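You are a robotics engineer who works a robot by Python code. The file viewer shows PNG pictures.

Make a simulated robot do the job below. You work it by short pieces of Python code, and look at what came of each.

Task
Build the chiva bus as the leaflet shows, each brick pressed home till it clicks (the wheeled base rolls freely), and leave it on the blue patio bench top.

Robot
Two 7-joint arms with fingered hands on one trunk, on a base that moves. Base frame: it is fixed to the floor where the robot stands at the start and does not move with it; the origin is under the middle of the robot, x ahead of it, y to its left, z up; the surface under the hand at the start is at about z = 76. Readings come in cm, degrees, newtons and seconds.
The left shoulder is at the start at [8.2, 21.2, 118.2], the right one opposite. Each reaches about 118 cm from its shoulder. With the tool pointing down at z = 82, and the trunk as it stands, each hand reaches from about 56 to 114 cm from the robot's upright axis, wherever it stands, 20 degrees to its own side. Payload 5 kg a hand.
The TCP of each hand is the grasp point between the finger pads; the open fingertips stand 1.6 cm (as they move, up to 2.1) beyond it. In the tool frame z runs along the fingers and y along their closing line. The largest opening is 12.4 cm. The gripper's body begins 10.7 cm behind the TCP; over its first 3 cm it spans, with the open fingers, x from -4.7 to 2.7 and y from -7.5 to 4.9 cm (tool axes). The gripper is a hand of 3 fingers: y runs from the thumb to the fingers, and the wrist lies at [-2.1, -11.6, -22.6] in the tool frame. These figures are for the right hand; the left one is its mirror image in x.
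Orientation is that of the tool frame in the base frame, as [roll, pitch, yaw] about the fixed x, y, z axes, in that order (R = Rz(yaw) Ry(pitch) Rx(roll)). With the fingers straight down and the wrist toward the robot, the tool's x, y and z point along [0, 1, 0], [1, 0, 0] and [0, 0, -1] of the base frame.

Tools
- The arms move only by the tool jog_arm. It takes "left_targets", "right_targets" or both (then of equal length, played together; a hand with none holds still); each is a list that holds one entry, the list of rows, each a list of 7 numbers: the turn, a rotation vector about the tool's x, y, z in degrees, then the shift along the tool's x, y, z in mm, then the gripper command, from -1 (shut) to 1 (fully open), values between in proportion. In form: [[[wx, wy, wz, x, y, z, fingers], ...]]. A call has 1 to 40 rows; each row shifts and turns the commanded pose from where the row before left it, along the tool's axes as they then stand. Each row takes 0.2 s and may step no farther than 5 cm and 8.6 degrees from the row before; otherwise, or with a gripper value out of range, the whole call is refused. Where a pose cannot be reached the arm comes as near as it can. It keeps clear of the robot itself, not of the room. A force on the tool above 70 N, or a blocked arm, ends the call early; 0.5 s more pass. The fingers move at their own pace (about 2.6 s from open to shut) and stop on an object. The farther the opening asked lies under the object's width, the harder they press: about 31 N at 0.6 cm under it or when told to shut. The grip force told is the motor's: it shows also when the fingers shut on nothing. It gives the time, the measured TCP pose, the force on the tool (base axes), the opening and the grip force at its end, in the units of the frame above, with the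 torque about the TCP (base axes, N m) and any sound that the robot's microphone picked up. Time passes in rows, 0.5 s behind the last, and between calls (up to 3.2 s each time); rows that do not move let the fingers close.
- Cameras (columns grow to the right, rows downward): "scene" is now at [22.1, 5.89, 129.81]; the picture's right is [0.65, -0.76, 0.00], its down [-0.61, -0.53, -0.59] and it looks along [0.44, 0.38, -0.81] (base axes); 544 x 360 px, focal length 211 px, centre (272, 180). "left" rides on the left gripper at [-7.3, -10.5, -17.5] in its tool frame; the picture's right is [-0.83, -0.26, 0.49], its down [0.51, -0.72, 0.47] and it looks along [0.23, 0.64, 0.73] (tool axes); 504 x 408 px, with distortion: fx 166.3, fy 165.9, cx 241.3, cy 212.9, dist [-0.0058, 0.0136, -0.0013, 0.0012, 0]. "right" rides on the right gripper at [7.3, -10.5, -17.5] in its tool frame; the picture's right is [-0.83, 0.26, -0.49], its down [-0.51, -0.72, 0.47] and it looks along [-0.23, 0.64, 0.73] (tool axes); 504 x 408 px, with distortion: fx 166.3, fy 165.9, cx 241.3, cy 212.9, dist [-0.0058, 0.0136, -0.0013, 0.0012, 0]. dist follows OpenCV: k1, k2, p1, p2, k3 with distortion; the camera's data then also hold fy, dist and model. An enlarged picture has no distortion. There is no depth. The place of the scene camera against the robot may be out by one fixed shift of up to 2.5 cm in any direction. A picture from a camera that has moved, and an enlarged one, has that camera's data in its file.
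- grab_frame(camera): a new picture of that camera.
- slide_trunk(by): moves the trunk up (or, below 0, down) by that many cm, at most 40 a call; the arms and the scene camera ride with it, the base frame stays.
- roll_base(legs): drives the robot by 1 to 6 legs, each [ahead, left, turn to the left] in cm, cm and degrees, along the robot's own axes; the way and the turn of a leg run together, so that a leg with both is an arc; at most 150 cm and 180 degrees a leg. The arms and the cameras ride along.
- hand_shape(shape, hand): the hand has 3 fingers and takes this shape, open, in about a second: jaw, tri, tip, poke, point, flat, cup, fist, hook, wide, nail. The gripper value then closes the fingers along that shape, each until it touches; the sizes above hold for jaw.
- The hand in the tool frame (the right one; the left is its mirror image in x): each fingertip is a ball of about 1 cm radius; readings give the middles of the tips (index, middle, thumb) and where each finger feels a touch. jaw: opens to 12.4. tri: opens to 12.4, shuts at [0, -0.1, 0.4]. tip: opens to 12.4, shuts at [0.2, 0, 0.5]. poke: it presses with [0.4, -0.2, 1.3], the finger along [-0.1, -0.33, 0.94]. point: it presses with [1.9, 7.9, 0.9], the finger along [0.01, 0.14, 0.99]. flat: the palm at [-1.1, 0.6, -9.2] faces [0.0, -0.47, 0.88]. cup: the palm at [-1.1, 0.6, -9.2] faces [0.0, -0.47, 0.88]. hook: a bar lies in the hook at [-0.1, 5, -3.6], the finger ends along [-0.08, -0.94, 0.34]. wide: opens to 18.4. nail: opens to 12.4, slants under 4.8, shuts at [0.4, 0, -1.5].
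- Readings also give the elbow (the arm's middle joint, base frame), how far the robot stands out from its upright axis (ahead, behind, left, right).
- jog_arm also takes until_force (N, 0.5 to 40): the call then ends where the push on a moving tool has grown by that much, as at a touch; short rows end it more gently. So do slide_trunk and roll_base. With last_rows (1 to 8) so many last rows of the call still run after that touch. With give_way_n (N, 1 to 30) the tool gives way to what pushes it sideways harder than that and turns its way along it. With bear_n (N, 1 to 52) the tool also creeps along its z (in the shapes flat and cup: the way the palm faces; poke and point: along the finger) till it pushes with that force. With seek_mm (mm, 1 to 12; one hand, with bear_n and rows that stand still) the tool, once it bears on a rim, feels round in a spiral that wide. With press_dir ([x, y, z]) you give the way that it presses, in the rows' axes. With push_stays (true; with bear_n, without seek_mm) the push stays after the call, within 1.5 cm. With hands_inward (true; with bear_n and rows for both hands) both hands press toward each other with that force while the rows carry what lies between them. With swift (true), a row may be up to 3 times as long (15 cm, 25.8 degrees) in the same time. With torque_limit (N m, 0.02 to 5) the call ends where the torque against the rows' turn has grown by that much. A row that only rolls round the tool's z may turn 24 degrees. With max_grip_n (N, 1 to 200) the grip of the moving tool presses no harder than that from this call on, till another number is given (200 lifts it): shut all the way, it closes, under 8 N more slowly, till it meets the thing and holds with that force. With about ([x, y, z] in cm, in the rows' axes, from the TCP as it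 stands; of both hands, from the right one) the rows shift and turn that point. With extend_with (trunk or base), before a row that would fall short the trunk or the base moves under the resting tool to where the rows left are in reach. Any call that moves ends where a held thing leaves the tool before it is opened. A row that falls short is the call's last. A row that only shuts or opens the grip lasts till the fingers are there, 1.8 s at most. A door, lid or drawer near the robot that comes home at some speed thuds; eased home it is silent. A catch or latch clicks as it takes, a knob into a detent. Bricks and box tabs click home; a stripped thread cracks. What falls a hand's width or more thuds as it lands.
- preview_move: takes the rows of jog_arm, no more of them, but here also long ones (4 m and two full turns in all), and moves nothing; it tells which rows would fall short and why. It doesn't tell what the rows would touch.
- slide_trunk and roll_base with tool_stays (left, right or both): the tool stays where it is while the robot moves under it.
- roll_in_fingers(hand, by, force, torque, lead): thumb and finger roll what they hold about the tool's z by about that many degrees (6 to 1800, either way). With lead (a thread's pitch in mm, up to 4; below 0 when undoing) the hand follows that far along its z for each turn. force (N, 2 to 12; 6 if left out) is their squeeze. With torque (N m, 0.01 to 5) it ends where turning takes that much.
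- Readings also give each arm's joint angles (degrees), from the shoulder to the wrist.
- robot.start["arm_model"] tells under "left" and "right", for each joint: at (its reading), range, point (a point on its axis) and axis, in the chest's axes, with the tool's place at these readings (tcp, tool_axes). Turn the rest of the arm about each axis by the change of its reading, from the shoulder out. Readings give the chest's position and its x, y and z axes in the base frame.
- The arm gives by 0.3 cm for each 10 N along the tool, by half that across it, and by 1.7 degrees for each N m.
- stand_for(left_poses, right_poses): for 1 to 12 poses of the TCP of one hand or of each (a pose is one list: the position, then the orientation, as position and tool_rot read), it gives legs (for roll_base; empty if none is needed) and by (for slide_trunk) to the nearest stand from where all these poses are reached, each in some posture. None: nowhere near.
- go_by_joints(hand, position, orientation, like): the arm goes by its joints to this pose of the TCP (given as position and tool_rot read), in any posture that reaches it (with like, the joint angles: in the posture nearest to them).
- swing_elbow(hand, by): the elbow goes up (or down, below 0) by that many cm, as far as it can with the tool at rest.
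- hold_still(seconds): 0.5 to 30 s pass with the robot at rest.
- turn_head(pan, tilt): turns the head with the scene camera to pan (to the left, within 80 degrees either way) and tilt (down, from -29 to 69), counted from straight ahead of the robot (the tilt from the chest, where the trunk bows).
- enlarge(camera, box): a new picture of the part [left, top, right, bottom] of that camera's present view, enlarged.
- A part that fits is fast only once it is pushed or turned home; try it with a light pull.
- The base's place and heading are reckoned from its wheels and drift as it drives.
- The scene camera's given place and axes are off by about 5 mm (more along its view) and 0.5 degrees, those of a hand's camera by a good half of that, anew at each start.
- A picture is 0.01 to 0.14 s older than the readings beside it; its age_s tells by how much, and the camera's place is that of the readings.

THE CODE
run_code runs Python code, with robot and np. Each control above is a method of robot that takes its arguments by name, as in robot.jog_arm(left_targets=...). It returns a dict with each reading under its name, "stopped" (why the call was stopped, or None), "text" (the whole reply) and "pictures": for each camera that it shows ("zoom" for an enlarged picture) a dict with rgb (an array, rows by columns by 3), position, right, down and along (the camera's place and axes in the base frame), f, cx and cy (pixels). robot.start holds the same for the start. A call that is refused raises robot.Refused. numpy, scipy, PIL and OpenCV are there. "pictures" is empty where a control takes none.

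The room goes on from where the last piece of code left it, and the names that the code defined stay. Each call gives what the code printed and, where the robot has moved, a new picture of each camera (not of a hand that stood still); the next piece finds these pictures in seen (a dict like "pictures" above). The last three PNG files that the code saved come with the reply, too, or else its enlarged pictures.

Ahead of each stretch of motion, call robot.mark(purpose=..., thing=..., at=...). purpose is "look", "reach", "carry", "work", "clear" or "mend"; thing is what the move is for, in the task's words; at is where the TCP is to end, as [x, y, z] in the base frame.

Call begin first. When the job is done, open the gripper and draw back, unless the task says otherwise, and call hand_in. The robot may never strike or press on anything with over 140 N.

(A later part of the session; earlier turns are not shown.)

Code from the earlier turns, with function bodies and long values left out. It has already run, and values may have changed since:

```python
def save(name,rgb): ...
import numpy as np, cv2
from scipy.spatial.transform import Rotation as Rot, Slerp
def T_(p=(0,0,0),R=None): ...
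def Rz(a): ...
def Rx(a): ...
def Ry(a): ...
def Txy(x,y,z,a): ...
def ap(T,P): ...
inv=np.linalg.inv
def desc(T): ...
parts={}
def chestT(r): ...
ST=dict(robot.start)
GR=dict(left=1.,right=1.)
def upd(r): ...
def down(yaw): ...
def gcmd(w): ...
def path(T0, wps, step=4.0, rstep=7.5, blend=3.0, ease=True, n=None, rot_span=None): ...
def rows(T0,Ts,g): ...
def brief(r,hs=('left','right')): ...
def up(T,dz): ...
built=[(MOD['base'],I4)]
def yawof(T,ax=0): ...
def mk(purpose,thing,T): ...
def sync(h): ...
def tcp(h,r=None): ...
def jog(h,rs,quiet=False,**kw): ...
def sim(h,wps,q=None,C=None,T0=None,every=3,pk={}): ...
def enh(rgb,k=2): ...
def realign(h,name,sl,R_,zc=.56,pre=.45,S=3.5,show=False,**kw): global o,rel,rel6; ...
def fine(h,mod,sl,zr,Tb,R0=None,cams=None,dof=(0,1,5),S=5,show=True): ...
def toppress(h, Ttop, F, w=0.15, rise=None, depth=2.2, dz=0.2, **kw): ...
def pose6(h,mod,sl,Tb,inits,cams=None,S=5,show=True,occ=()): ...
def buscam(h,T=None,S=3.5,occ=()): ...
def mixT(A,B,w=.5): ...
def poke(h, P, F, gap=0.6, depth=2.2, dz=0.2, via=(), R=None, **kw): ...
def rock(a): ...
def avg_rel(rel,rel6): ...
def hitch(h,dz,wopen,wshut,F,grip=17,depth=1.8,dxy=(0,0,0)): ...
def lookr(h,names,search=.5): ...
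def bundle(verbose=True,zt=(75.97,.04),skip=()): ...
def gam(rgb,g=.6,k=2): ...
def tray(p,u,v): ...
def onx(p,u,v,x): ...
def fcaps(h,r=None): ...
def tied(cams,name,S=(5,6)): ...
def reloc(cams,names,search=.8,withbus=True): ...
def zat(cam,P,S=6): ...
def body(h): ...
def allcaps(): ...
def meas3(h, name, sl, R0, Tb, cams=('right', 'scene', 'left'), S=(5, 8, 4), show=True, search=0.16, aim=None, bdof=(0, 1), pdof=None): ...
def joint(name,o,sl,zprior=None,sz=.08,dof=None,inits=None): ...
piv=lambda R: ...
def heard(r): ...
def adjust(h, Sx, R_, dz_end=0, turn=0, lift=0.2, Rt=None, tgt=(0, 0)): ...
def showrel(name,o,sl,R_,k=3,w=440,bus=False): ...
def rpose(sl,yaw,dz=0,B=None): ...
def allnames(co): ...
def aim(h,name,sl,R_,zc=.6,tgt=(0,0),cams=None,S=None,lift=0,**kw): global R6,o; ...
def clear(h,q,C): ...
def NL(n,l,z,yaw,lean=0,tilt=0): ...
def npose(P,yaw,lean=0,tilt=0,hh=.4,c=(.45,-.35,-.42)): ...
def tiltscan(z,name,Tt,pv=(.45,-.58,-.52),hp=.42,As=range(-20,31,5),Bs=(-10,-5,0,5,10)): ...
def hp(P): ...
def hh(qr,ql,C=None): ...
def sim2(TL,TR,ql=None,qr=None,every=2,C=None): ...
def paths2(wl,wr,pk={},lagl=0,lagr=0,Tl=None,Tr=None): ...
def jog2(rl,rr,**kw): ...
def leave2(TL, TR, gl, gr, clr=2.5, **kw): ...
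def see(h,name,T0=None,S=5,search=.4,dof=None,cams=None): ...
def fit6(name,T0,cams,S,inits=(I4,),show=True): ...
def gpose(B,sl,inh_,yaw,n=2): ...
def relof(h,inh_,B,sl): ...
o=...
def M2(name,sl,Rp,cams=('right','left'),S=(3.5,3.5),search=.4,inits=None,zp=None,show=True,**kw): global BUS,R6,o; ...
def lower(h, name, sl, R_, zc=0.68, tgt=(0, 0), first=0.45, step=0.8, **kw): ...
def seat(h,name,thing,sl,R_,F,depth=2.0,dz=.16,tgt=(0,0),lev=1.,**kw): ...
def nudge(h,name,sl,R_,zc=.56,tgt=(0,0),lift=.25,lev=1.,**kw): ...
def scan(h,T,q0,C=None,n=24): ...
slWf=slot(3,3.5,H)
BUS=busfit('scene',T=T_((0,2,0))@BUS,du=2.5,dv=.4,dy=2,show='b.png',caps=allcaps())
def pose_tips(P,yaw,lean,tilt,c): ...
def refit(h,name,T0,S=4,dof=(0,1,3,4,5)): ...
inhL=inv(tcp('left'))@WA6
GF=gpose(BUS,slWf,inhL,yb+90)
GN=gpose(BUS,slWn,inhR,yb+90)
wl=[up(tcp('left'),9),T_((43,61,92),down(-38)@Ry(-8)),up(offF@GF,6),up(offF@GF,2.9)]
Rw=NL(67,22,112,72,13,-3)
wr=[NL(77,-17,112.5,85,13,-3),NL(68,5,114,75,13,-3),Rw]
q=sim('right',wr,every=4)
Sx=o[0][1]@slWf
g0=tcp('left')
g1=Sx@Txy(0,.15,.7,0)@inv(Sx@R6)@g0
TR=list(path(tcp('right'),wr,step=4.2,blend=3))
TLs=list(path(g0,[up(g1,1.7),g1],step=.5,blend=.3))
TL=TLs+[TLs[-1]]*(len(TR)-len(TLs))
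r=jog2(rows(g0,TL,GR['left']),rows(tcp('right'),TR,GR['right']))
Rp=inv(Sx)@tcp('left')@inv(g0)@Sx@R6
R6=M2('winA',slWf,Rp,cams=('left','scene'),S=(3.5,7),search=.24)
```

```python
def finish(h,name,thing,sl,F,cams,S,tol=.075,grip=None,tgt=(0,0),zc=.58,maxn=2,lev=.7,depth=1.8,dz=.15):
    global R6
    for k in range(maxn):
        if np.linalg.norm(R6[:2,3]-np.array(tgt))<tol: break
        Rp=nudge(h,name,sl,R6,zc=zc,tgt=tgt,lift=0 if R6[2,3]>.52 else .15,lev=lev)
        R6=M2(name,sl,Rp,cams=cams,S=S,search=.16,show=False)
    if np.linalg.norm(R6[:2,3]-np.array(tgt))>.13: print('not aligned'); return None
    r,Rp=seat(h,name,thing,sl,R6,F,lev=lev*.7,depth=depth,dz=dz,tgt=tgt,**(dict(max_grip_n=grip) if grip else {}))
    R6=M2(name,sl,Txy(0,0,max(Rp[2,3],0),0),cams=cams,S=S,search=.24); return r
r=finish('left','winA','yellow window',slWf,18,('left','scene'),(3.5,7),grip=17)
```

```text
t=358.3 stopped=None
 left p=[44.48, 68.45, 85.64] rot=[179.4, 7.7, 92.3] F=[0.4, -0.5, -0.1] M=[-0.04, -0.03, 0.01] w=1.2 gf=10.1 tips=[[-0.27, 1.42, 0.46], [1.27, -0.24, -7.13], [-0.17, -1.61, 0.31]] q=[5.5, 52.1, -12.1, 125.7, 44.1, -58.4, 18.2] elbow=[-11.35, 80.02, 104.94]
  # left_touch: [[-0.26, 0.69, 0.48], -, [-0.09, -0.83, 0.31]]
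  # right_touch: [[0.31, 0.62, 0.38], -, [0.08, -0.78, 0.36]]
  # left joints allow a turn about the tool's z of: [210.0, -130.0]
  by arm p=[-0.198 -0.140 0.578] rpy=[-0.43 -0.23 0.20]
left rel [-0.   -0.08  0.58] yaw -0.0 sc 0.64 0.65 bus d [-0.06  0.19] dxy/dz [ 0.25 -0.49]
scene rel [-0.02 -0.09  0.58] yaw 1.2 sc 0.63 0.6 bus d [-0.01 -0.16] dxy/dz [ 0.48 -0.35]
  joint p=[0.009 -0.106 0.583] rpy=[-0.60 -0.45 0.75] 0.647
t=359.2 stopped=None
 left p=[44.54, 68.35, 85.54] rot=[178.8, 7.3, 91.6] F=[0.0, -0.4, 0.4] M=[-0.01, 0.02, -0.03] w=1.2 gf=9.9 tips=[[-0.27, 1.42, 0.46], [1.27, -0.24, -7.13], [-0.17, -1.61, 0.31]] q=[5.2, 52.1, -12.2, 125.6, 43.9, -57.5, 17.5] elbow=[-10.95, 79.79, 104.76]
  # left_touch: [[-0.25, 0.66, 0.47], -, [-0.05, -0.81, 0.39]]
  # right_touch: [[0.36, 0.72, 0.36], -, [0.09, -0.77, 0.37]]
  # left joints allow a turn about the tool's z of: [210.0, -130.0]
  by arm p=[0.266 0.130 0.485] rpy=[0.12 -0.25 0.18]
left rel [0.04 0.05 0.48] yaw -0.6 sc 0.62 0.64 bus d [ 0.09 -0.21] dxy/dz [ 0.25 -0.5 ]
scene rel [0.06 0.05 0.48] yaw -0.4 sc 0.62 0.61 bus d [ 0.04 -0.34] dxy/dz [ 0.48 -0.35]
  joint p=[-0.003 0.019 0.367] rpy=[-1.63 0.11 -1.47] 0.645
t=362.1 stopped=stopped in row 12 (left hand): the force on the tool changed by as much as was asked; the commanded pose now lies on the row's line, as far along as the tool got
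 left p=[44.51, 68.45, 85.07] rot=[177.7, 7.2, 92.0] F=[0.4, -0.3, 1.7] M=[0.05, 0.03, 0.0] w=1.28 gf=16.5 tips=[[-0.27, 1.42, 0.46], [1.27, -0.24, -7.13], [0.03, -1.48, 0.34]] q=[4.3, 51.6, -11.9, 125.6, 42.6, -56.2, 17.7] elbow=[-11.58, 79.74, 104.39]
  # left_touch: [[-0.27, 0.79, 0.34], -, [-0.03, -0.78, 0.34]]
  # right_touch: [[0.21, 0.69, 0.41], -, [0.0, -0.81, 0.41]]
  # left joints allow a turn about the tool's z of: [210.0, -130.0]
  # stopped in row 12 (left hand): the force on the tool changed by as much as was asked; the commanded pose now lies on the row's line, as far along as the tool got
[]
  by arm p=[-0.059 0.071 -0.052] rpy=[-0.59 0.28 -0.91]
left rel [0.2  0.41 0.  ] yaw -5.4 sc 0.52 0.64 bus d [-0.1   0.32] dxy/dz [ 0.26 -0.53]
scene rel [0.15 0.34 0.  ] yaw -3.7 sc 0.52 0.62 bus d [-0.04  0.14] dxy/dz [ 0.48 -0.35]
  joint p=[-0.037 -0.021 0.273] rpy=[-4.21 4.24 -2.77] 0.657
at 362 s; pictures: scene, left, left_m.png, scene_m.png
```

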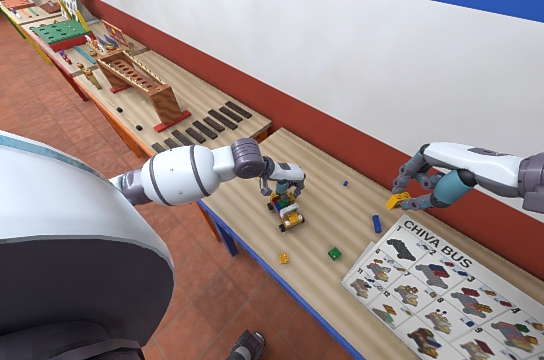

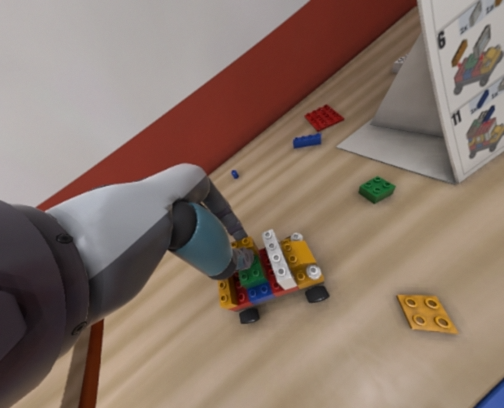

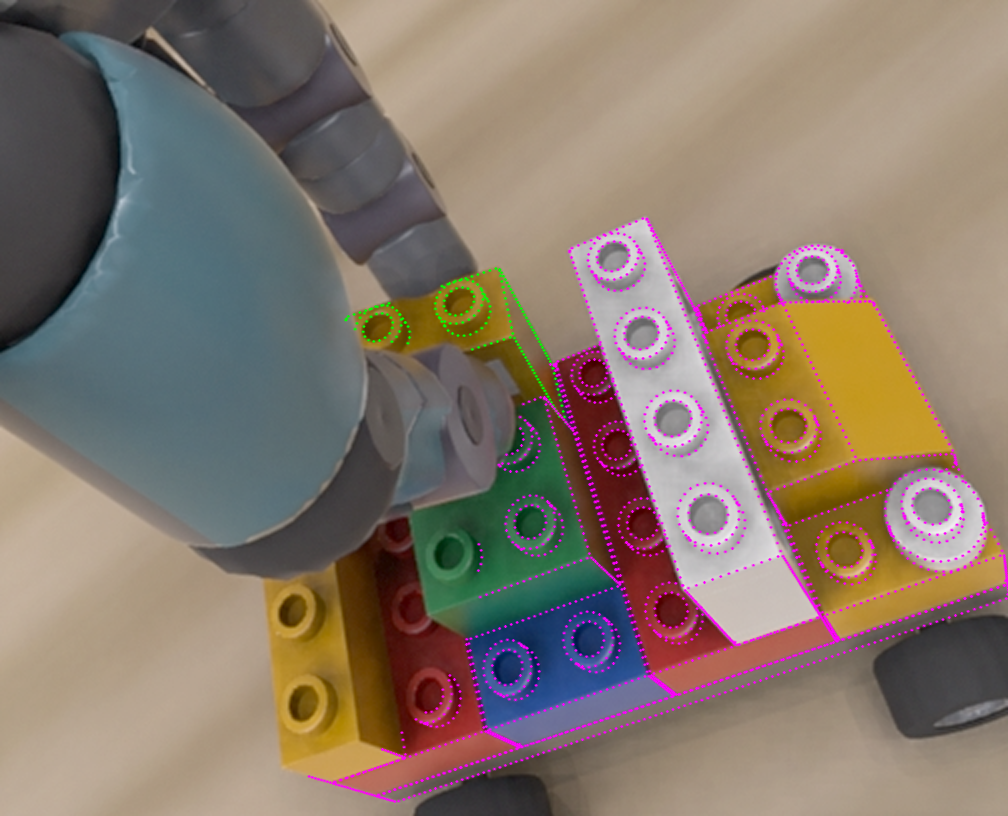

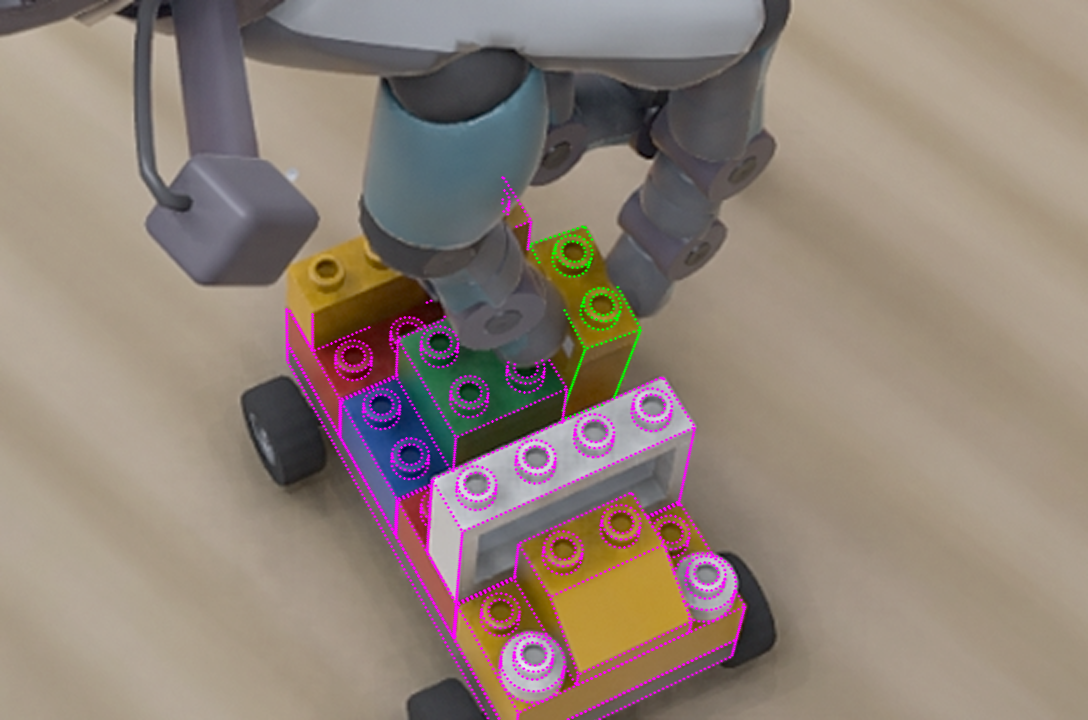

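```python
R6=M2('winA',slWf,R6,cams=('left','scene','right'),S=(3.5,7,6),search=.16,show=False)
mk('mend','yellow window',tcp('left'))
Rp=nudge('left','winA',slWf,R6,zc=R6[2,3]+.05,tgt=(R6[0,3],R6[1,3]*.5),lift=0,lev=1)
R6=M2('winA',slWf,Txy(0,0,.3,0),cams=('left','scene','right'),S=(3.5,7,6),search=.24)
M=inv(BUS@slWf)@tcp('left'); print(np.round(ap(M,np.array(ST['left_fingertips'])[[0,2]]),2))
```

```text
left rel [-0.04 -0.02  0.27] yaw -3.2 sc 0.68 0.64 bus d [-0. -0.] dxy/dz [ 0.28 -0.52]
scene rel [-0.04 -0.03  0.27] yaw -2.4 sc 0.63 0.62 bus d [ 0.06 -0.18] dxy/dz [ 0.49 -0.35]
right rel [-0.05 -0.1   0.27] yaw -2.1 sc 0.69 0.69 bus d [-0.17  0.01] dxy/dz [0.71 0.09]
  joint p=[-0.018 -0.049 0.330] rpy=[-4.10 4.29 -2.98] 0.676
t=363.2 stopped=None
 left p=[44.13, 68.83, 85.14] rot=[174.5, 11.8, 94.3] F=[1.4, -0.5, 0.7] M=[-0.03, -0.01, -0.03] w=1.28 gf=16.7 tips=[[-0.41, 1.34, 0.53], [1.27, -0.24, -7.13], [0.03, -1.48, 0.34]] q=[-0.2, 51.6, -8.0, 125.0, 45.5, -50.1, 18.4] elbow=[-13.84, 78.53, 105.33]
  # left_touch: [[-0.35, 0.79, 0.49], -, [-0.08, -0.77, 0.38]]
  # right_touch: [[0.32, 0.64, 0.36], -, [0.11, -0.73, 0.4]]
  # left joints allow a turn about the tool's z of: [210.0, -90.0]
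  by arm p=[-0.080 -0.114 0.473] rpy=[-0.48 -0.03 -0.07]
left rel [-0.01 -0.04  0.3 ] yaw -0.6 sc 0.66 0.68 bus d [0.07 0.06] dxy/dz [ 0.23 -0.58]
scene rel [-0.   -0.09  0.3 ] yaw 1.2 sc 0.66 0.61 bus d [-0.01 -0.07] dxy/dz [ 0.49 -0.34]
right rel [-0.   -0.14  0.3 ] yaw 0.8 sc 0.69 0.68 bus d [-0.13 -0.1 ] dxy/dz [0.71 0.1 ]
  joint p=[0.048 -0.099 0.396] rpy=[0.43 -0.30 0.62] 0.684
[[ 0.18  1.2   3.86]
 [ 0.05 -1.65  3.68]]
at 363 s; pictures: scene, left, left_m.png, scene_m.png, right_m.png
```

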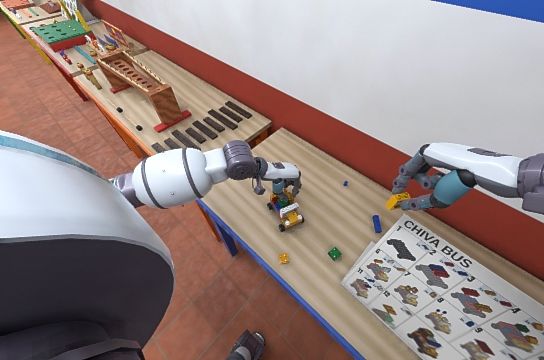

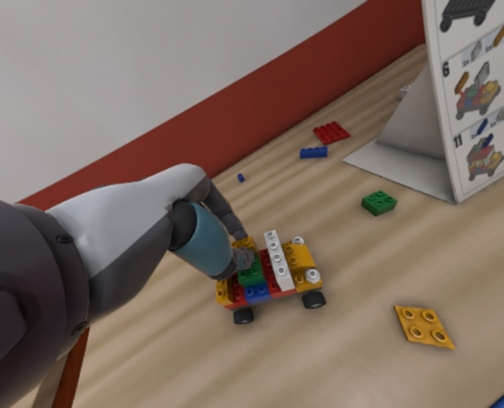

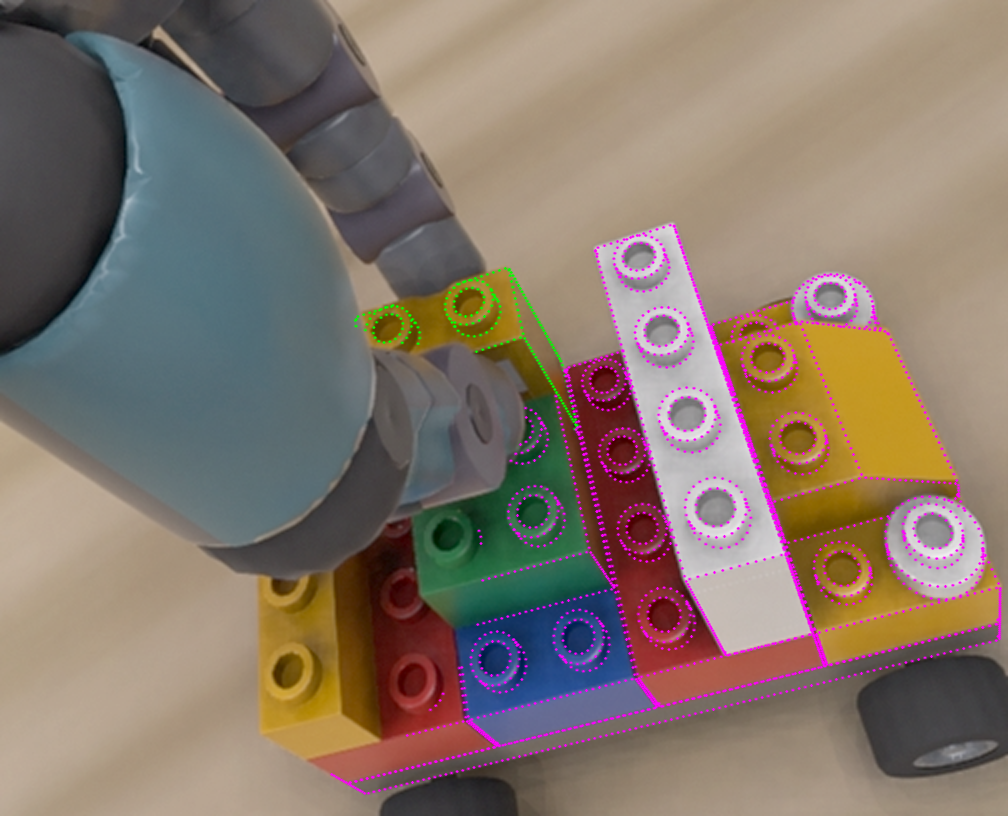

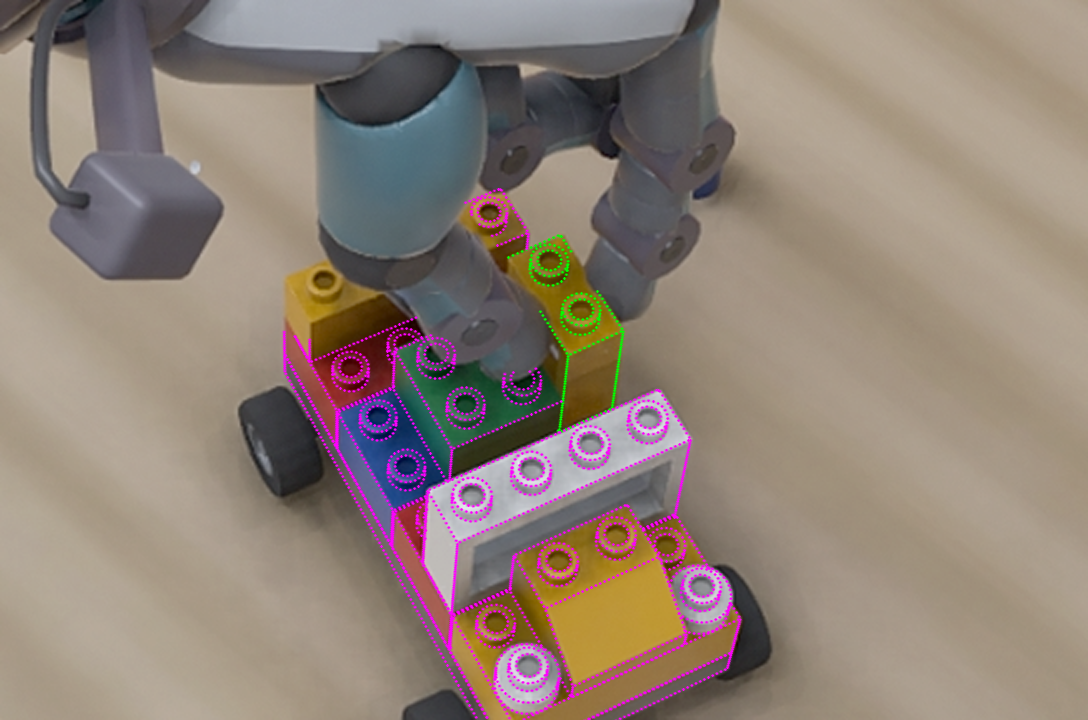

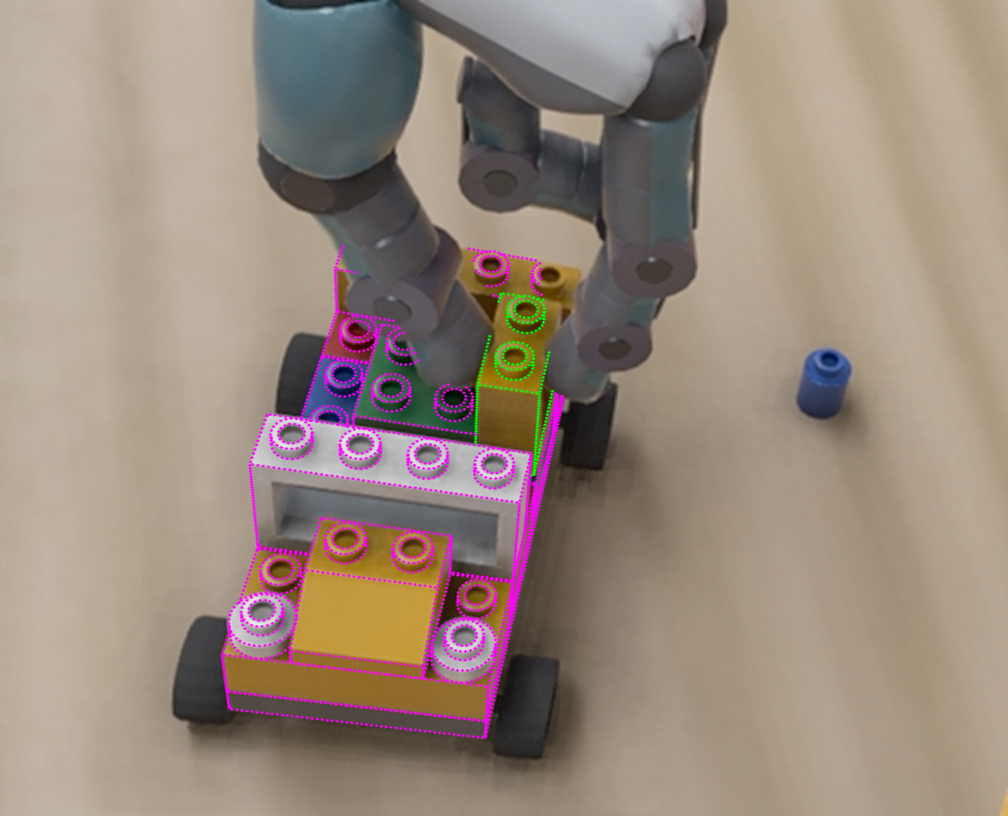

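```python
def over_top(h,sl,ztop,cmid,tilt=0,lean=None,wopen=2.4,wshut=-.3,dxy=(0,0),**kw):
    # let go, rise, and shut the tips over the part; cmid: tool point midway between the shut tips
    g0=tcp(h); Sx=BUS@sl; t=ST[h+'_touch']; mid=ap(g0,(np.array(t[0])+np.array(t[2]))/2)
    e=Rot.from_matrix(down(0).T@Rz(-yawof(g0,1))@g0[:3,:3]).as_euler('YXZ',degrees=True)
    R_=down(yawof(g0,1))@Ry(e[0] if lean is None else lean)@Rx(tilt)
    P=np.array([mid[0],mid[1],Sx[2,3]+ztop])+Sx[:3,:3]@np.array([*dxy,0.]); g1=T_(P,R_)@T_(-np.array(cmid))
    Ts=path(g0,[up(g0,.6),g1],step=.9,rstep=4,blend=.2)
    return jog(h,[[0,0,0,0,0,0,gcmd(wopen)]]+rows(g0,Ts,gcmd(wopen))+[[0,0,0,0,0,0,gcmd(wshut)]],**kw)
mk('work','yellow window',tcp('left'))
r=over_top('left',slWf,5.85,(-.17,-.05,.43),lean=-7,dxy=(-.06,.06),max_grip_n=15)
R6=M2('winA',slWf,Txy(0,-.05,.38,0),cams=('left','scene','right'),S=(3.5,7,6),search=.16)
M=inv(BUS@slWf)@tcp('left'); print(np.round(ap(M,np.array(ST['left_fingertips'])[[0,2]]),2))
```

```text
t=367.1 stopped=None
 left p=[44.28, 68.71, 87.09] rot=[179.8, 7.2, 95.6] F=[-0.1, -1.0, -0.6] M=[-0.01, 0.0, -0.01] w=0.0 gf=11.3 tips=[[-0.35, 0.71, 0.61], [1.1, -0.39, -5.75], [0.03, -1.06, 0.38]] q=[5.6, 51.9, -11.0, 127.6, 41.9, -61.4, 22.4] elbow=[-10.91, 79.85, 104.95]
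  # right_touch: [[0.26, 0.75, 0.49], -, [0.13, -0.77, 0.36]]
  # left joints allow a turn about the tool's z of: [210.0, -120.0]
left rel [ 0.01 -0.06  0.38] yaw -0.2 sc 0.59 0.63 bus d [-0.1   0.01] dxy/dz [ 0.27 -0.43]
scene rel [ 0.11 -0.13  0.38] yaw 1.0 sc 0.42 0.63 bus d [-0.08 -0.1 ] dxy/dz [ 0.49 -0.34]
right rel [ 0.03 -0.12  0.38] yaw -0.7 sc 0.57 0.7 bus d [-0.2  -0.13] dxy/dz [0.71 0.1 ]
  joint p=[0.013 -0.096 0.414] rpy=[-0.11 0.34 0.16] 0.556
[[ 0.26  0.79  5.4 ]
 [ 0.07 -1.02  5.57]]
at 367 s; pictures: scene, left, left_m.png, scene_m.png, right_m.png
```

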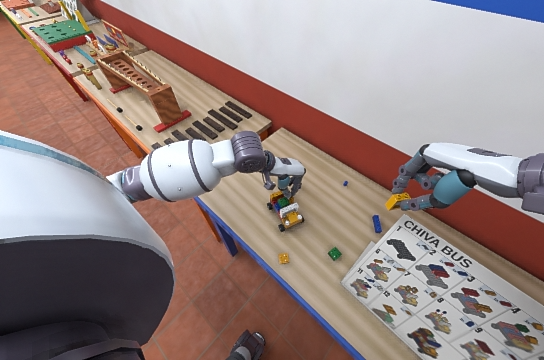

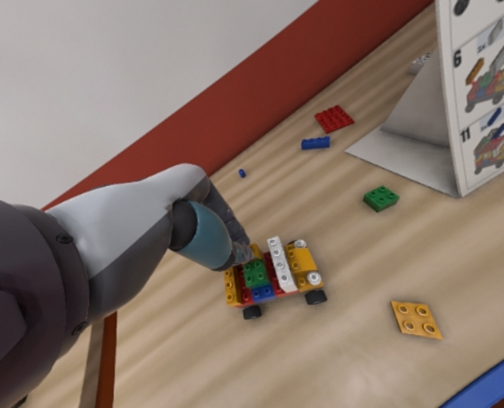

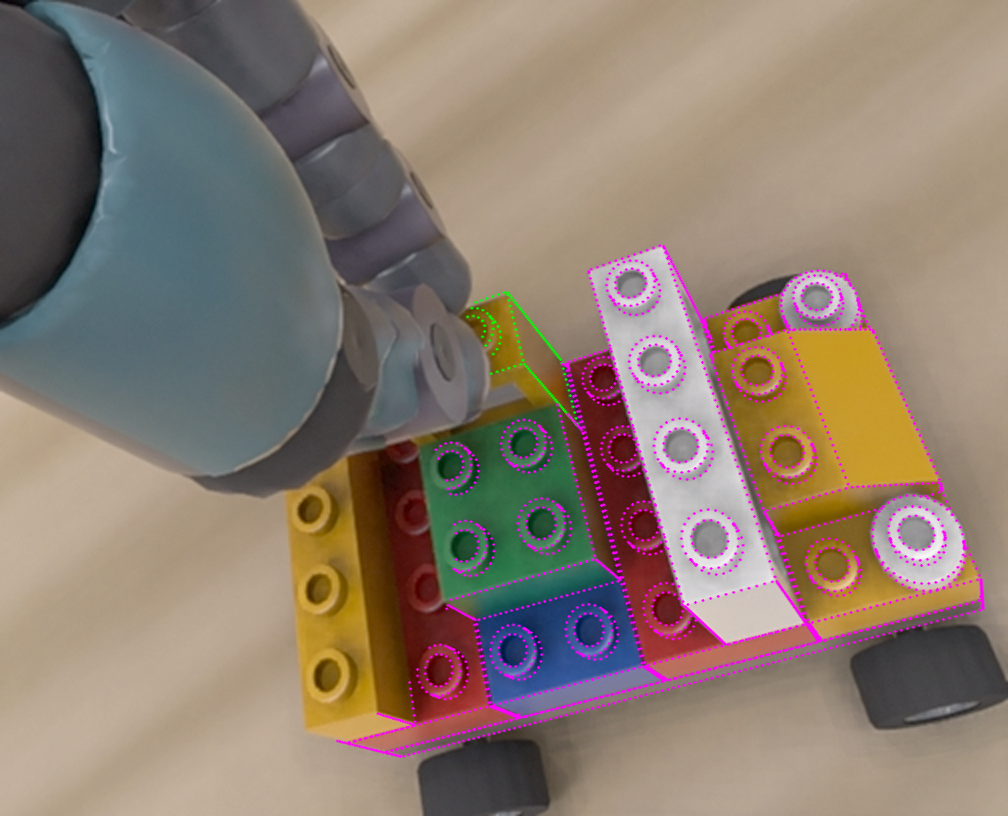

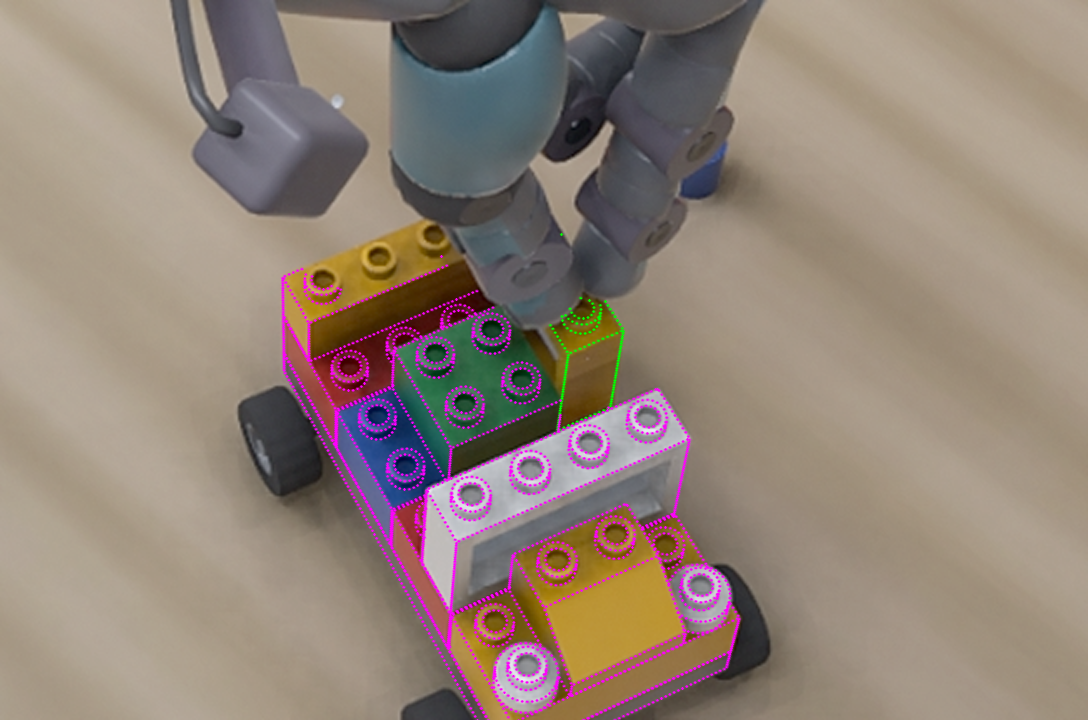

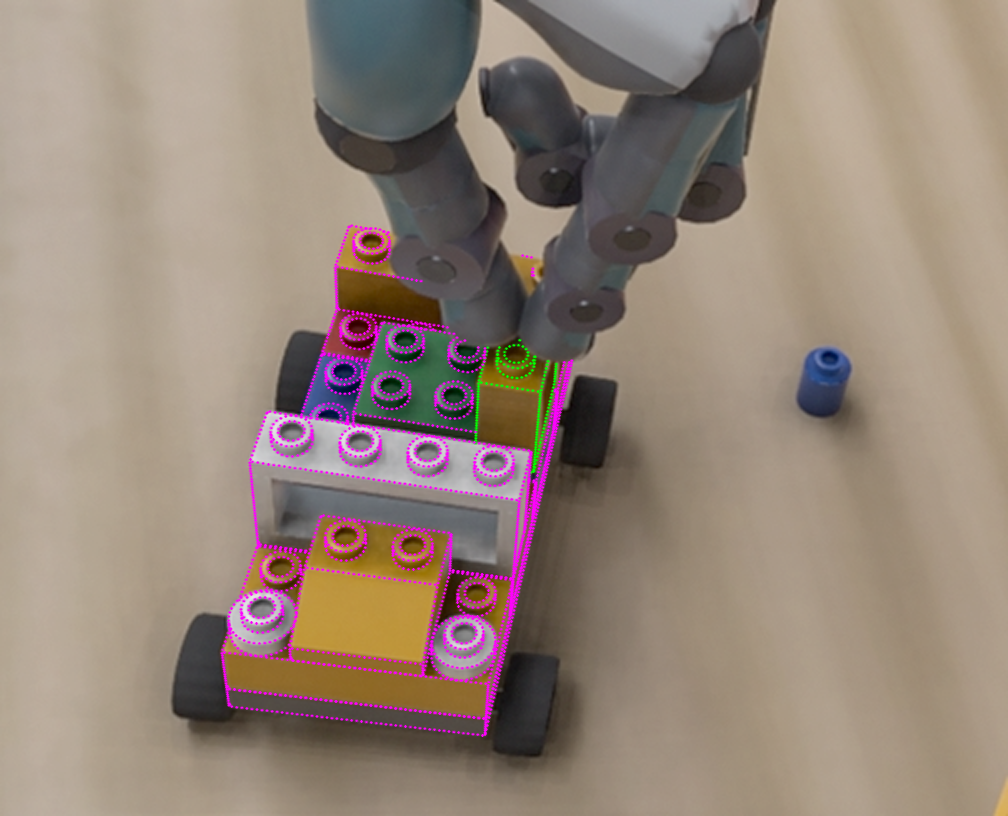

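```python
g0=tcp('left'); off=T_(BUS[:3,:3]@np.array([-.13,.06,0])); g1=off@g0
Ts=[up(g1,-.03)]+[up(g1,-.03-.14*k) for k in range(1,17)]
r=jog('left',rows(g0,Ts,GR['left']),until_force=22); print(heard(r),tcp('left')[:3,3]-g0[:3,3])
R6=M2('winA',slWf,Txy(0,0,.1,0),cams=('left','scene','right'),S=(3.5,7,6),search=.24)
M=inv(BUS@slWf)@tcp('left'); print(np.round(ap(M,np.array(ST['left_fingertips'])[[0,2]]),2))
```

```text
t=370.9 stopped=stopped in row 16 (left hand): the force on the tool changed by as much as was asked; the commanded pose now lies on the row's line, as far along as the tool got
 left p=[44.76, 68.96, 86.45] rot=[179.6, 7.1, 95.8] F=[-0.1, 0.1, 4.9] M=[-0.03, 0.02, 0.02] w=0.0 gf=4.4 tips=[[-0.4, 0.33, 0.51], [1.25, -0.38, -6.38], [-0.02, -0.96, 0.25]] q=[5.8, 51.4, -11.4, 126.7, 41.3, -60.6, 22.1] elbow=[-10.64, 79.63, 104.62]
  # right_touch: [[0.31, 0.65, 0.52], -, [0.1, -0.72, 0.43]]
  # left joints allow a turn about the tool's z of: [210.0, -80.0]
  # heard: click
  # stopped in row 16 (left hand): the force on the tool changed by as much as was asked; the commanded pose now lies on the row's line, as far along as the tool got
['heard: click'] [ 0.23778386  0.26458534 -0.76518437]
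left rel [ 0.01 -0.    0.1 ] yaw -0.5 sc 0.51 0.63 bus d [-0.06  0.09] dxy/dz [ 0.27 -0.43]
scene rel [ 0.13 -0.05  0.1 ] yaw -1.4 sc 0.41 0.63 bus d [ 0.03 -0.08] dxy/dz [ 0.49 -0.34]
right rel [ 0.16 -0.02  0.1 ] yaw 1.3 sc 0.53 0.7 bus d [-0.11 -0.1 ] dxy/dz [0.7  0.09]
  joint p=[-0.033 -0.020 0.093] rpy=[-0.38 0.70 -0.08] 0.535
[[ 0.16  0.71  4.73]
 [-0.09 -0.63  4.94]]
at 371 s; pictures: scene, left, left_m.png, scene_m.png, right_m.png
```

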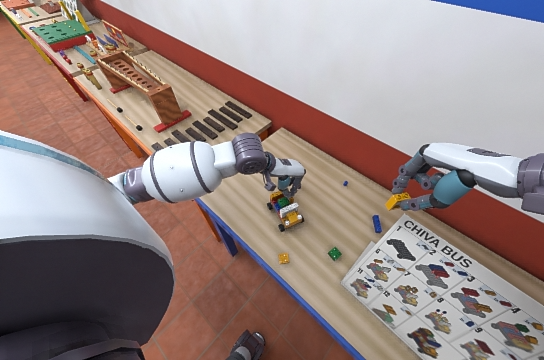

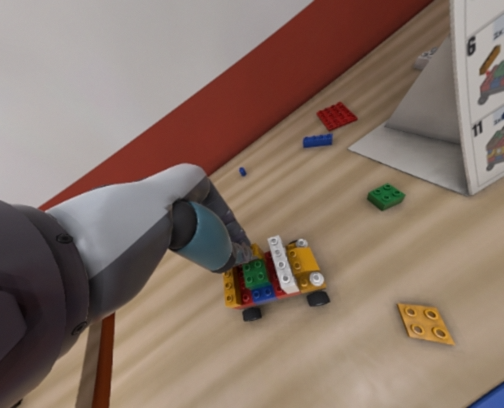

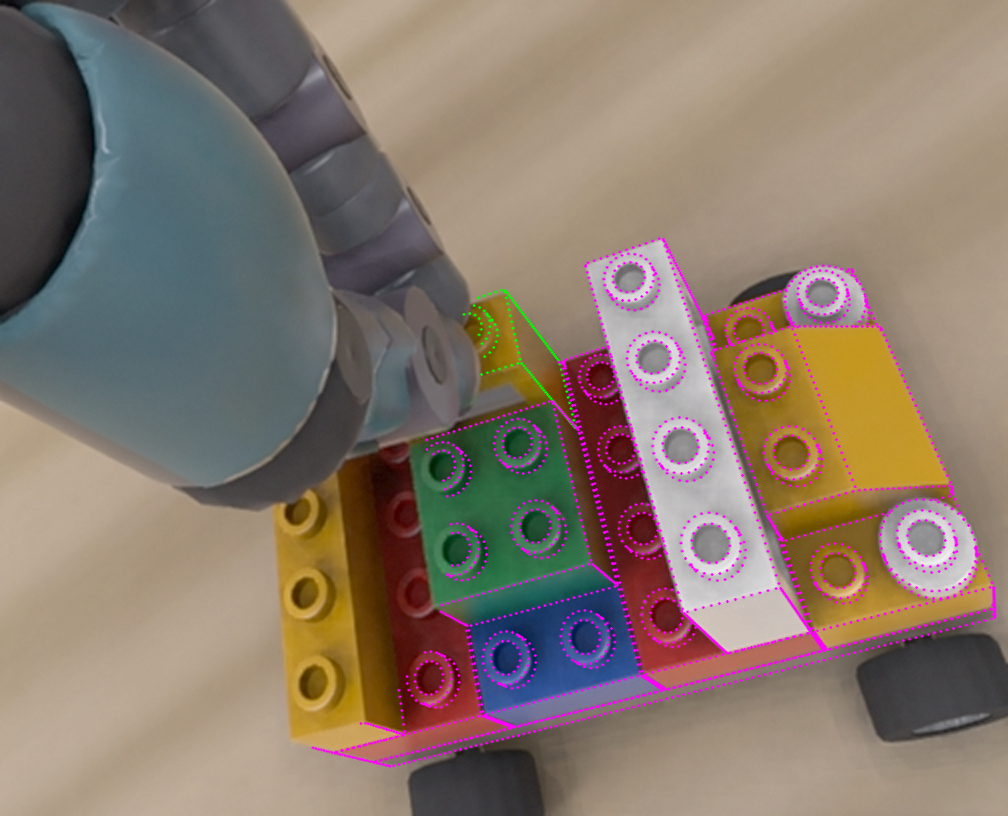

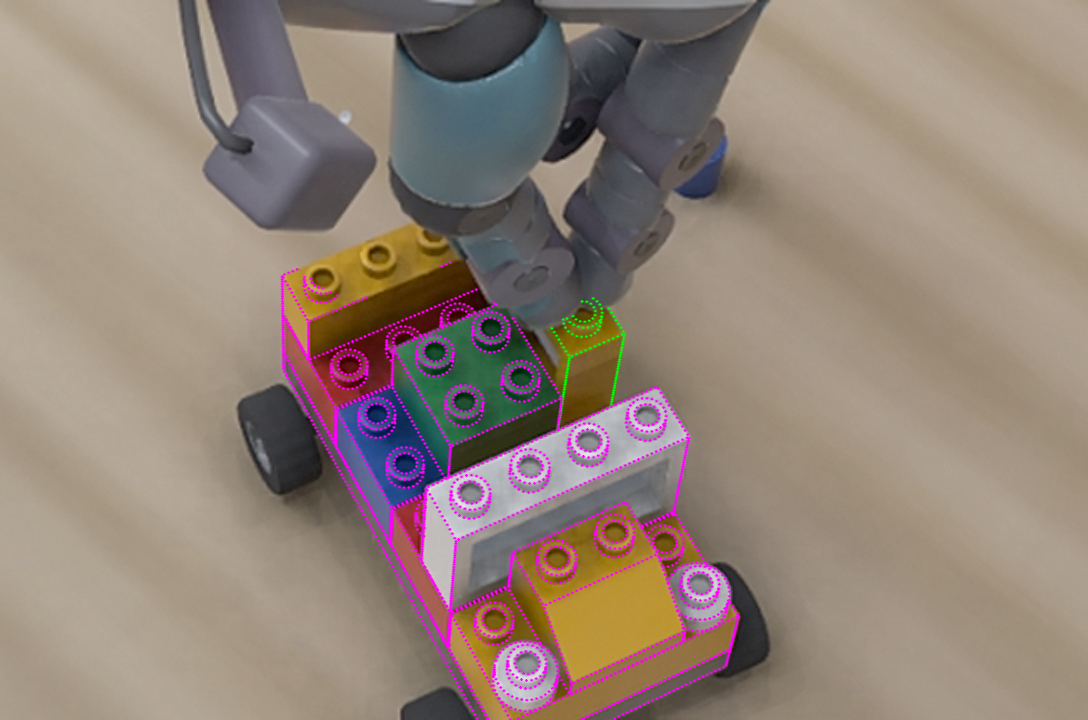

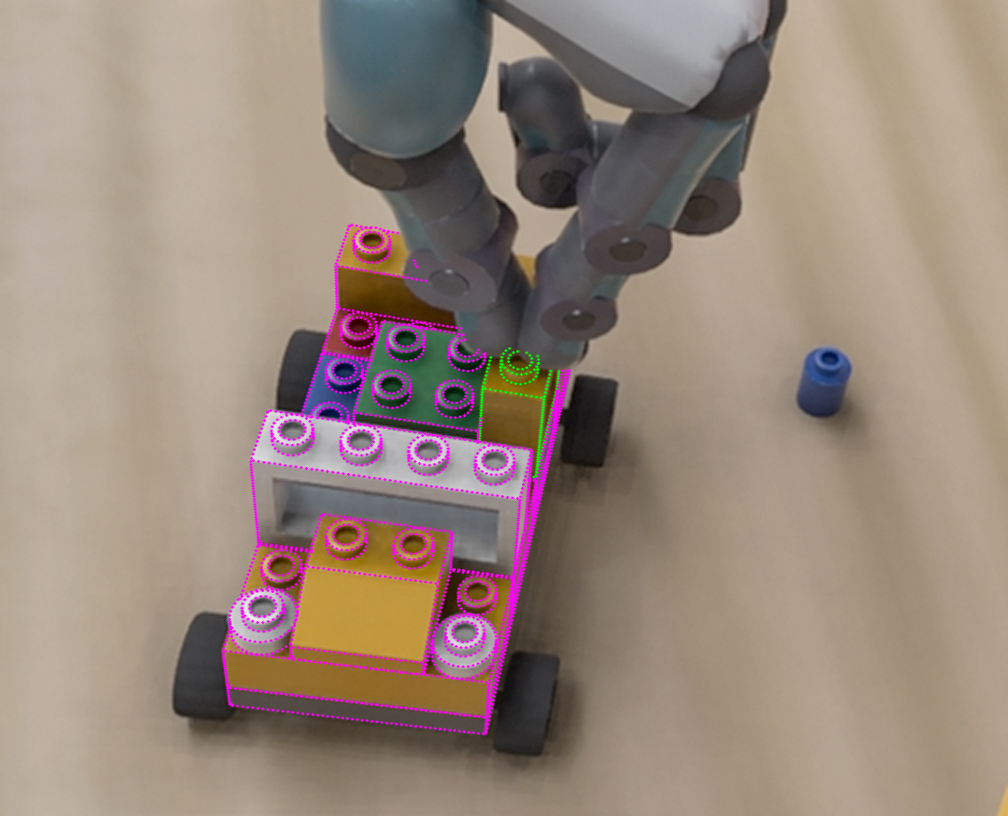

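```python
import inspect
print({k:desc(v[1]) for k,v in parts.items()})
print(desc(BUS)); print(len(built))
print({k:ST[k] for k in ST if k not in('text','pictures')})
```

```text
{'redA': 'p=[43.792 78.161 75.971] rpy=[0.00 0.00 39.05]', 'yel24': 'p=[32.702 65.885 75.971] rpy=[0.00 0.00 58.26]', 'blue24': 'p=[65.987 73.899 75.971] rpy=[0.00 0.00 -35.78]', 'redB': 'p=[79.524 57.728 75.971] rpy=[0.00 0.00 -153.15]', 'greenA': 'p=[49.356 46.191 75.971] rpy=[0.00 0.00 -82.32]', 'greenB': 'p=[37.991 43.863 75.971] rpy=[0.00 0.00 -121.46]', 'yp': 'p=[33.570 52.820 75.971] rpy=[0.00 0.00 -108.27]', 'winA': 'p=[41.965 53.592 75.971] rpy=[0.00 0.00 16.35]', 'wind': 'p=[40.593 24.860 75.971] rpy=[0.00 0.00 12.77]', 'y14': 'p=[60.757 50.048 75.971] rpy=[0.00 0.00 7.12]', 'b14': 'p=[69.621 47.839 75.971] rpy=[0.00 0.00 -32.54]', 'rbA': 'p=[53.071 74.880 75.971] rpy=[0.00 0.00 -49.49]', 'rbB': 'p=[71.044 67.255 75.971] rpy=[0.00 0.00 -49.49]', 'rpA': 'p=[66.696 -13.001 75.971] rpy=[0.00 0.00 -49.54]', 'brown': 'p=[60.319 -11.193 75.971] rpy=[0.00 0.00 172.75]', 'roof': 'p=[76.694 40.066 75.971] rpy=[0.00 0.00 -6.73]', 'slope': 'p=[58.157 70.533 75.971] rpy=[0.00 0.00 33.76]', 'white': 'p=[78.920 18.600 75.971] rpy=[0.00 0.00 179.30]', 'winB': 'p=[81.350 11.200 75.971] rpy=[0.00 0.00 179.00]', 'rpB': 'p=[83.976 3.059 75.971] rpy=[0.00 0.00 148.56]'}
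p=[41.930 67.156 79.174] rpy=[0.00 0.00 -91.35]
11
{'stopped': "stopped in row 16 (left hand): the force on the tool changed by as much as was asked; the commanded pose now lies on the row's line, as far along as the tool got", 'time': 370.9, 'left_position': [44.76, 68.96, 86.45], 'left_tool_rot': [179.6, 7.1, 95.8], 'left_force': [-0.1, 0.1, 4.9], 'left_torque': [-0.03, 0.02, 0.02], 'left_gripper_width': 0.0, 'left_grip_force': 4.4, 'left_shape': 'tip', 'left_fingertips': [[-0.4, 0.33, 0.51], [1.25, -0.38, -6.38], [-0.02, -0.96, 0.25]], 'left_joint angles': [5.8, 51.4, -11.4, 126.7, 41.3, -60.6, 22.1], 'left_elbow': [-10.64, 79.63, 104.62], 'right_position': [54.59, 44.41, 111.98], 'right_tool_rot': [176.9, -12.9, 162.3], 'right_force': [-0.6, -1.0, -0.4], 'right_torque': [-0.03, -0.02, -0.03], 'right_gripper_width': 1.14, 'right_grip_force': 9.5, 'right_shape': 'tip', 'right_fingertips': [[0.31, 1.37, 0.49], [-1.29, -0.28, -7.14], [0.08, -1.63, 0.32]], 'right_joint angles': [52.9, 31.2, -34.0, 131.0, 63.6, -89.7, 22.7], 'right_elbow': [54.8, -4.13, 104.54], 'trunk travel left (down, up)': [-53.5, 2.9], 'robot x, y, heading': [8.86, 24.97, 22.1], 'stands out': [56.8, 26.0, 67.9, 53.4], 'chest position': [9.55, 25.37, 135.69], 'chest axes': [[0.9008, 0.3671, -0.2319], [-0.3774, 0.9261, 0.0], [0.2147, 0.0875, 0.9727]], 'head pan, tilt': [40.8, 54.0], 'arm_model': {'left': {'at': [29.58, 59.96, 33.09, 114.39, 65.17, -91.27, 6.25], 'range': [[-66.0, 170.0], [-23.0, 147.0], [-147.0, 147.0], [2.0, 144.0], [-164.0, 164.0], [-115.0, 115.0], [-172.0, 172.0]], 'point': [[2.0, 12.79, 0.0], [2.0, 21.17, 0.0], [5.55, 33.6, -6.25], [15.6, 63.57, -17.86], [22.08, 65.27, -4.91], [32.56, 62.01, 23.04], [37.67, 62.01, 20.99]], 'axis': [[0.0, -1.0, 0.0], [0.8697, 0.0, 0.4936], [-0.2471,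 -0.8657, 0.4353], [0.8328, -0.4194, -0.3613], [-0.3492, 0.1086, -0.9308], [-0.0401, -0.9941, -0.1009], [-0.9283, -0.0003, 0.3719]], 'slides': [False, False, False, False, False, False, False], 'tcp': [54.14, 59.88, 9.73], 'tool_axes': [[-0.0004, 1.0, -0.0001], [0.8557, 0.0004, 0.5175], [0.5175, 0.0001, -0.8557]]}, 'right': {'at': [87.68, 16.84, -47.94, 116.76, 28.44, -115.16, 57.69], 'range': [[-66.0, 170.0], [-23.0, 147.0], [-147.0, 147.0], [2.0, 144.0], [-164.0, 164.0], [-115.0, 115.0], [-172.0, 172.0]], 'point': [[2.0, -12.8, 0.0], [2.0, -21.17, 0.0], [15.73, -25.33, -0.55], [48.62, -32.48, 0.52], [49.05, -21.45, 10.05], [42.61, 1.52, 28.29], [47.71, 1.52, 26.24]], 'axis': [[0.0, -1.0, 0.0], [-0.0405, 0.0, -0.9992], [0.9564, -0.2896, -0.0387], [-0.1638, -0.6412, 0.7497], [-0.2146, 0.7649, 0.6073], [0.3145, -0.5346, 0.7844], [0.9282, 0.0, -0.3722]], 'slides': [False, False, False, False, False, False, False], 'tcp': [64.18, 3.65, 14.98], 'tool_axes': [[0.0, 1.0, 0.0001], [0.8558, -0.0001, 0.5173], [0.5173, 0.0, -0.8558]]}}, "left joints allow a turn about the tool's z of": [210.0, -80.0], 'left_mean force': [-0.1, -0.14, 0.03], 'left_touch': None, 'right_mean force': [-0.26, -0.07, 0.2], 'stopped in row 11 (left hand)': "the force on the tool changed by as much as was asked; the commanded pose now lies on the row's line, as far along as the tool got", 'heard': 'click', 'stopped in row 12 (left hand)': "the force on the tool changed by as much as was asked; the commanded pose now lies on the row's line, as far along as the tool got", 'stopped in row 17 (left hand)': "the force on the tool changed by as much as was asked; the commanded pose now lies on the row's line, as far along as the tool got", 'stopped in row 10 (left hand)': "the force on the tool changed by as much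 as was asked; the commanded pose now lies on the row's line, as far along as the tool got", 'stopped in row 14 (left hand)': "the force on the tool changed by as much as was asked; the commanded pose now lies on the row's line, as far along as the tool got", 'stopped in row 4 (left hand)': "the force on the tool changed by as much as was asked; the commanded pose now lies on the row's line, as far along as the tool got", 'stopped in row 8 (left hand)': "the force on the tool changed by as much as was asked; the commanded pose now lies on the row's line, as far along as the tool got", 'the left tool went since the first touch': [-0.07, 0.13, 0.02], 'stopped in row 6 (left hand)': "the force on the tool changed by as much as was asked; the commanded pose now lies on the row's line, as far along as the tool got", "right joints allow a turn about the tool's z of": [130.0, -210.0], 'right_touch': [[0.31, 0.65, 0.52], None, [0.1, -0.72, 0.43]], 'stopped in row 10 (right hand)': "the force on the tool changed by as much as was asked; the commanded pose now lies on the row's line, as far along as the tool got", 'stopped in row 6 (right hand)': "the force on the tool changed by as much as was asked; the commanded pose now lies on the row's line, as far along as the tool got", 'the right tool went since the first touch': [-0.03, 0.04, -0.2], 'stopped in row 8 (right hand)': "the force on the tool changed by as much as was asked; the commanded pose now lies on the row's line, as far along as the tool got", 'stopped in row 13 (right hand)': "the force on the tool changed by as much as was asked; the commanded pose now lies on the row's line, as far along as the tool got", 'stopped in row 5 (right hand)': "the force on the tool changed by as much as was asked; the commanded pose now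 lies on the row's line, as far along as the tool got", 'stopped in row 9 (right hand)': "the force on the tool changed by as much as was asked; the commanded pose now lies on the row's line, as far along as the tool got", 'stopped in row 14 (right hand)': "the force on the tool changed by as much as was asked; the commanded pose now lies on the row's line, as far along as the tool got", 'stopped in row 16 (right hand)': "the force on the tool changed by as much as was asked; the commanded pose now lies on the row's line, as far along as the tool got", 'stopped in row 15 (left hand)': "the force on the tool changed by as much as was asked; the commanded pose now lies on the row's line, as far along as the tool got", 'stopped in row 16 (left hand)': "the force on the tool changed by as much as was asked; the commanded pose now lies on the row's line, as far along as the tool got"}
at 371 s; pictures: none, as the robot has not moved
```

```python
p=robot.grab_frame(camera='scene')['pictures']['scene']; save('s.png',gam(p['rgb'],.7,2))
```

```text
at 371 s; pictures: s.png
```

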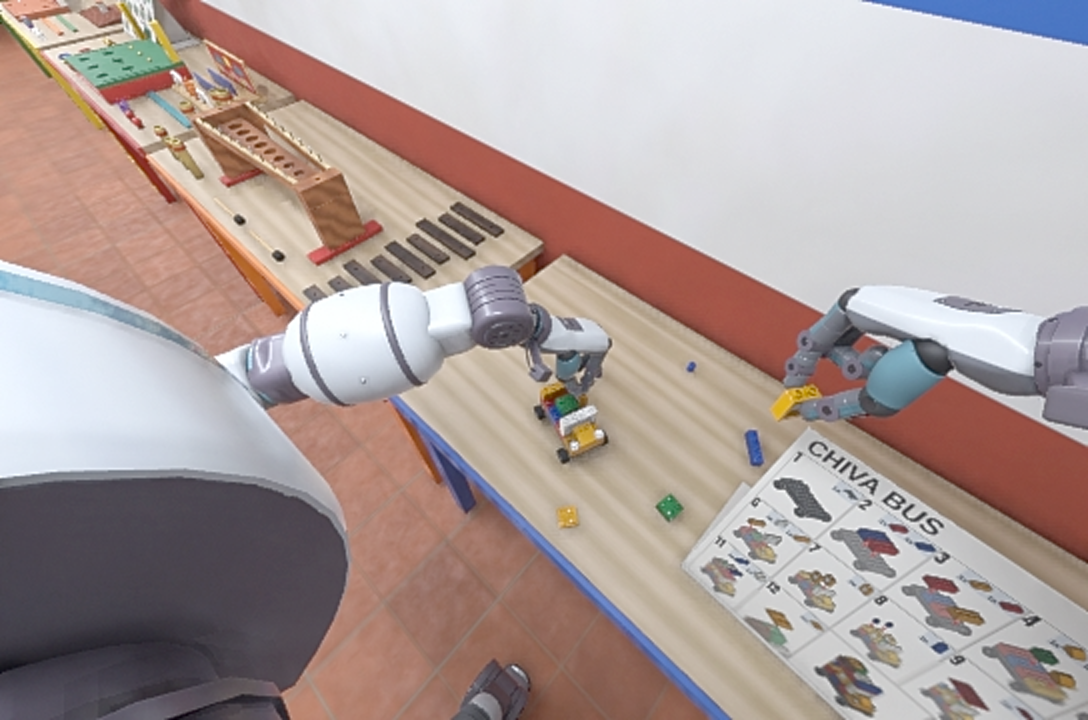

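```python
z=robot.enlarge(camera='scene',box=[380,265,470,325])['pictures']['zoom']; save('a.png',z['rgb'])
z=robot.enlarge(camera='scene',box=[340,245,420,305])['pictures']['zoom']; save('b.png',z['rgb'])
z=robot.enlarge(camera='scene',box=[400,300,510,360])['pictures']['zoom']; save('c.png',z['rgb'])
import glob,os
print(sorted(glob.glob('*.png'))[:80])
```

```text
['a.png', 'b.png', 'c.png', 'leaf.png', 'left_m.png', 'm1.png', 'm2.png', 'ml.png', 'mr.png', 'r1.png', 'r2.png', 'r3.png', 'r4.png', 'r5.png', 'r6.png', 'right_m.png', 's.png', 's0.png', 'scene_m.png', 't1.png', 't2.png', 't3.png']
at 371 s; pictures: a.png, b.png, c.png
```

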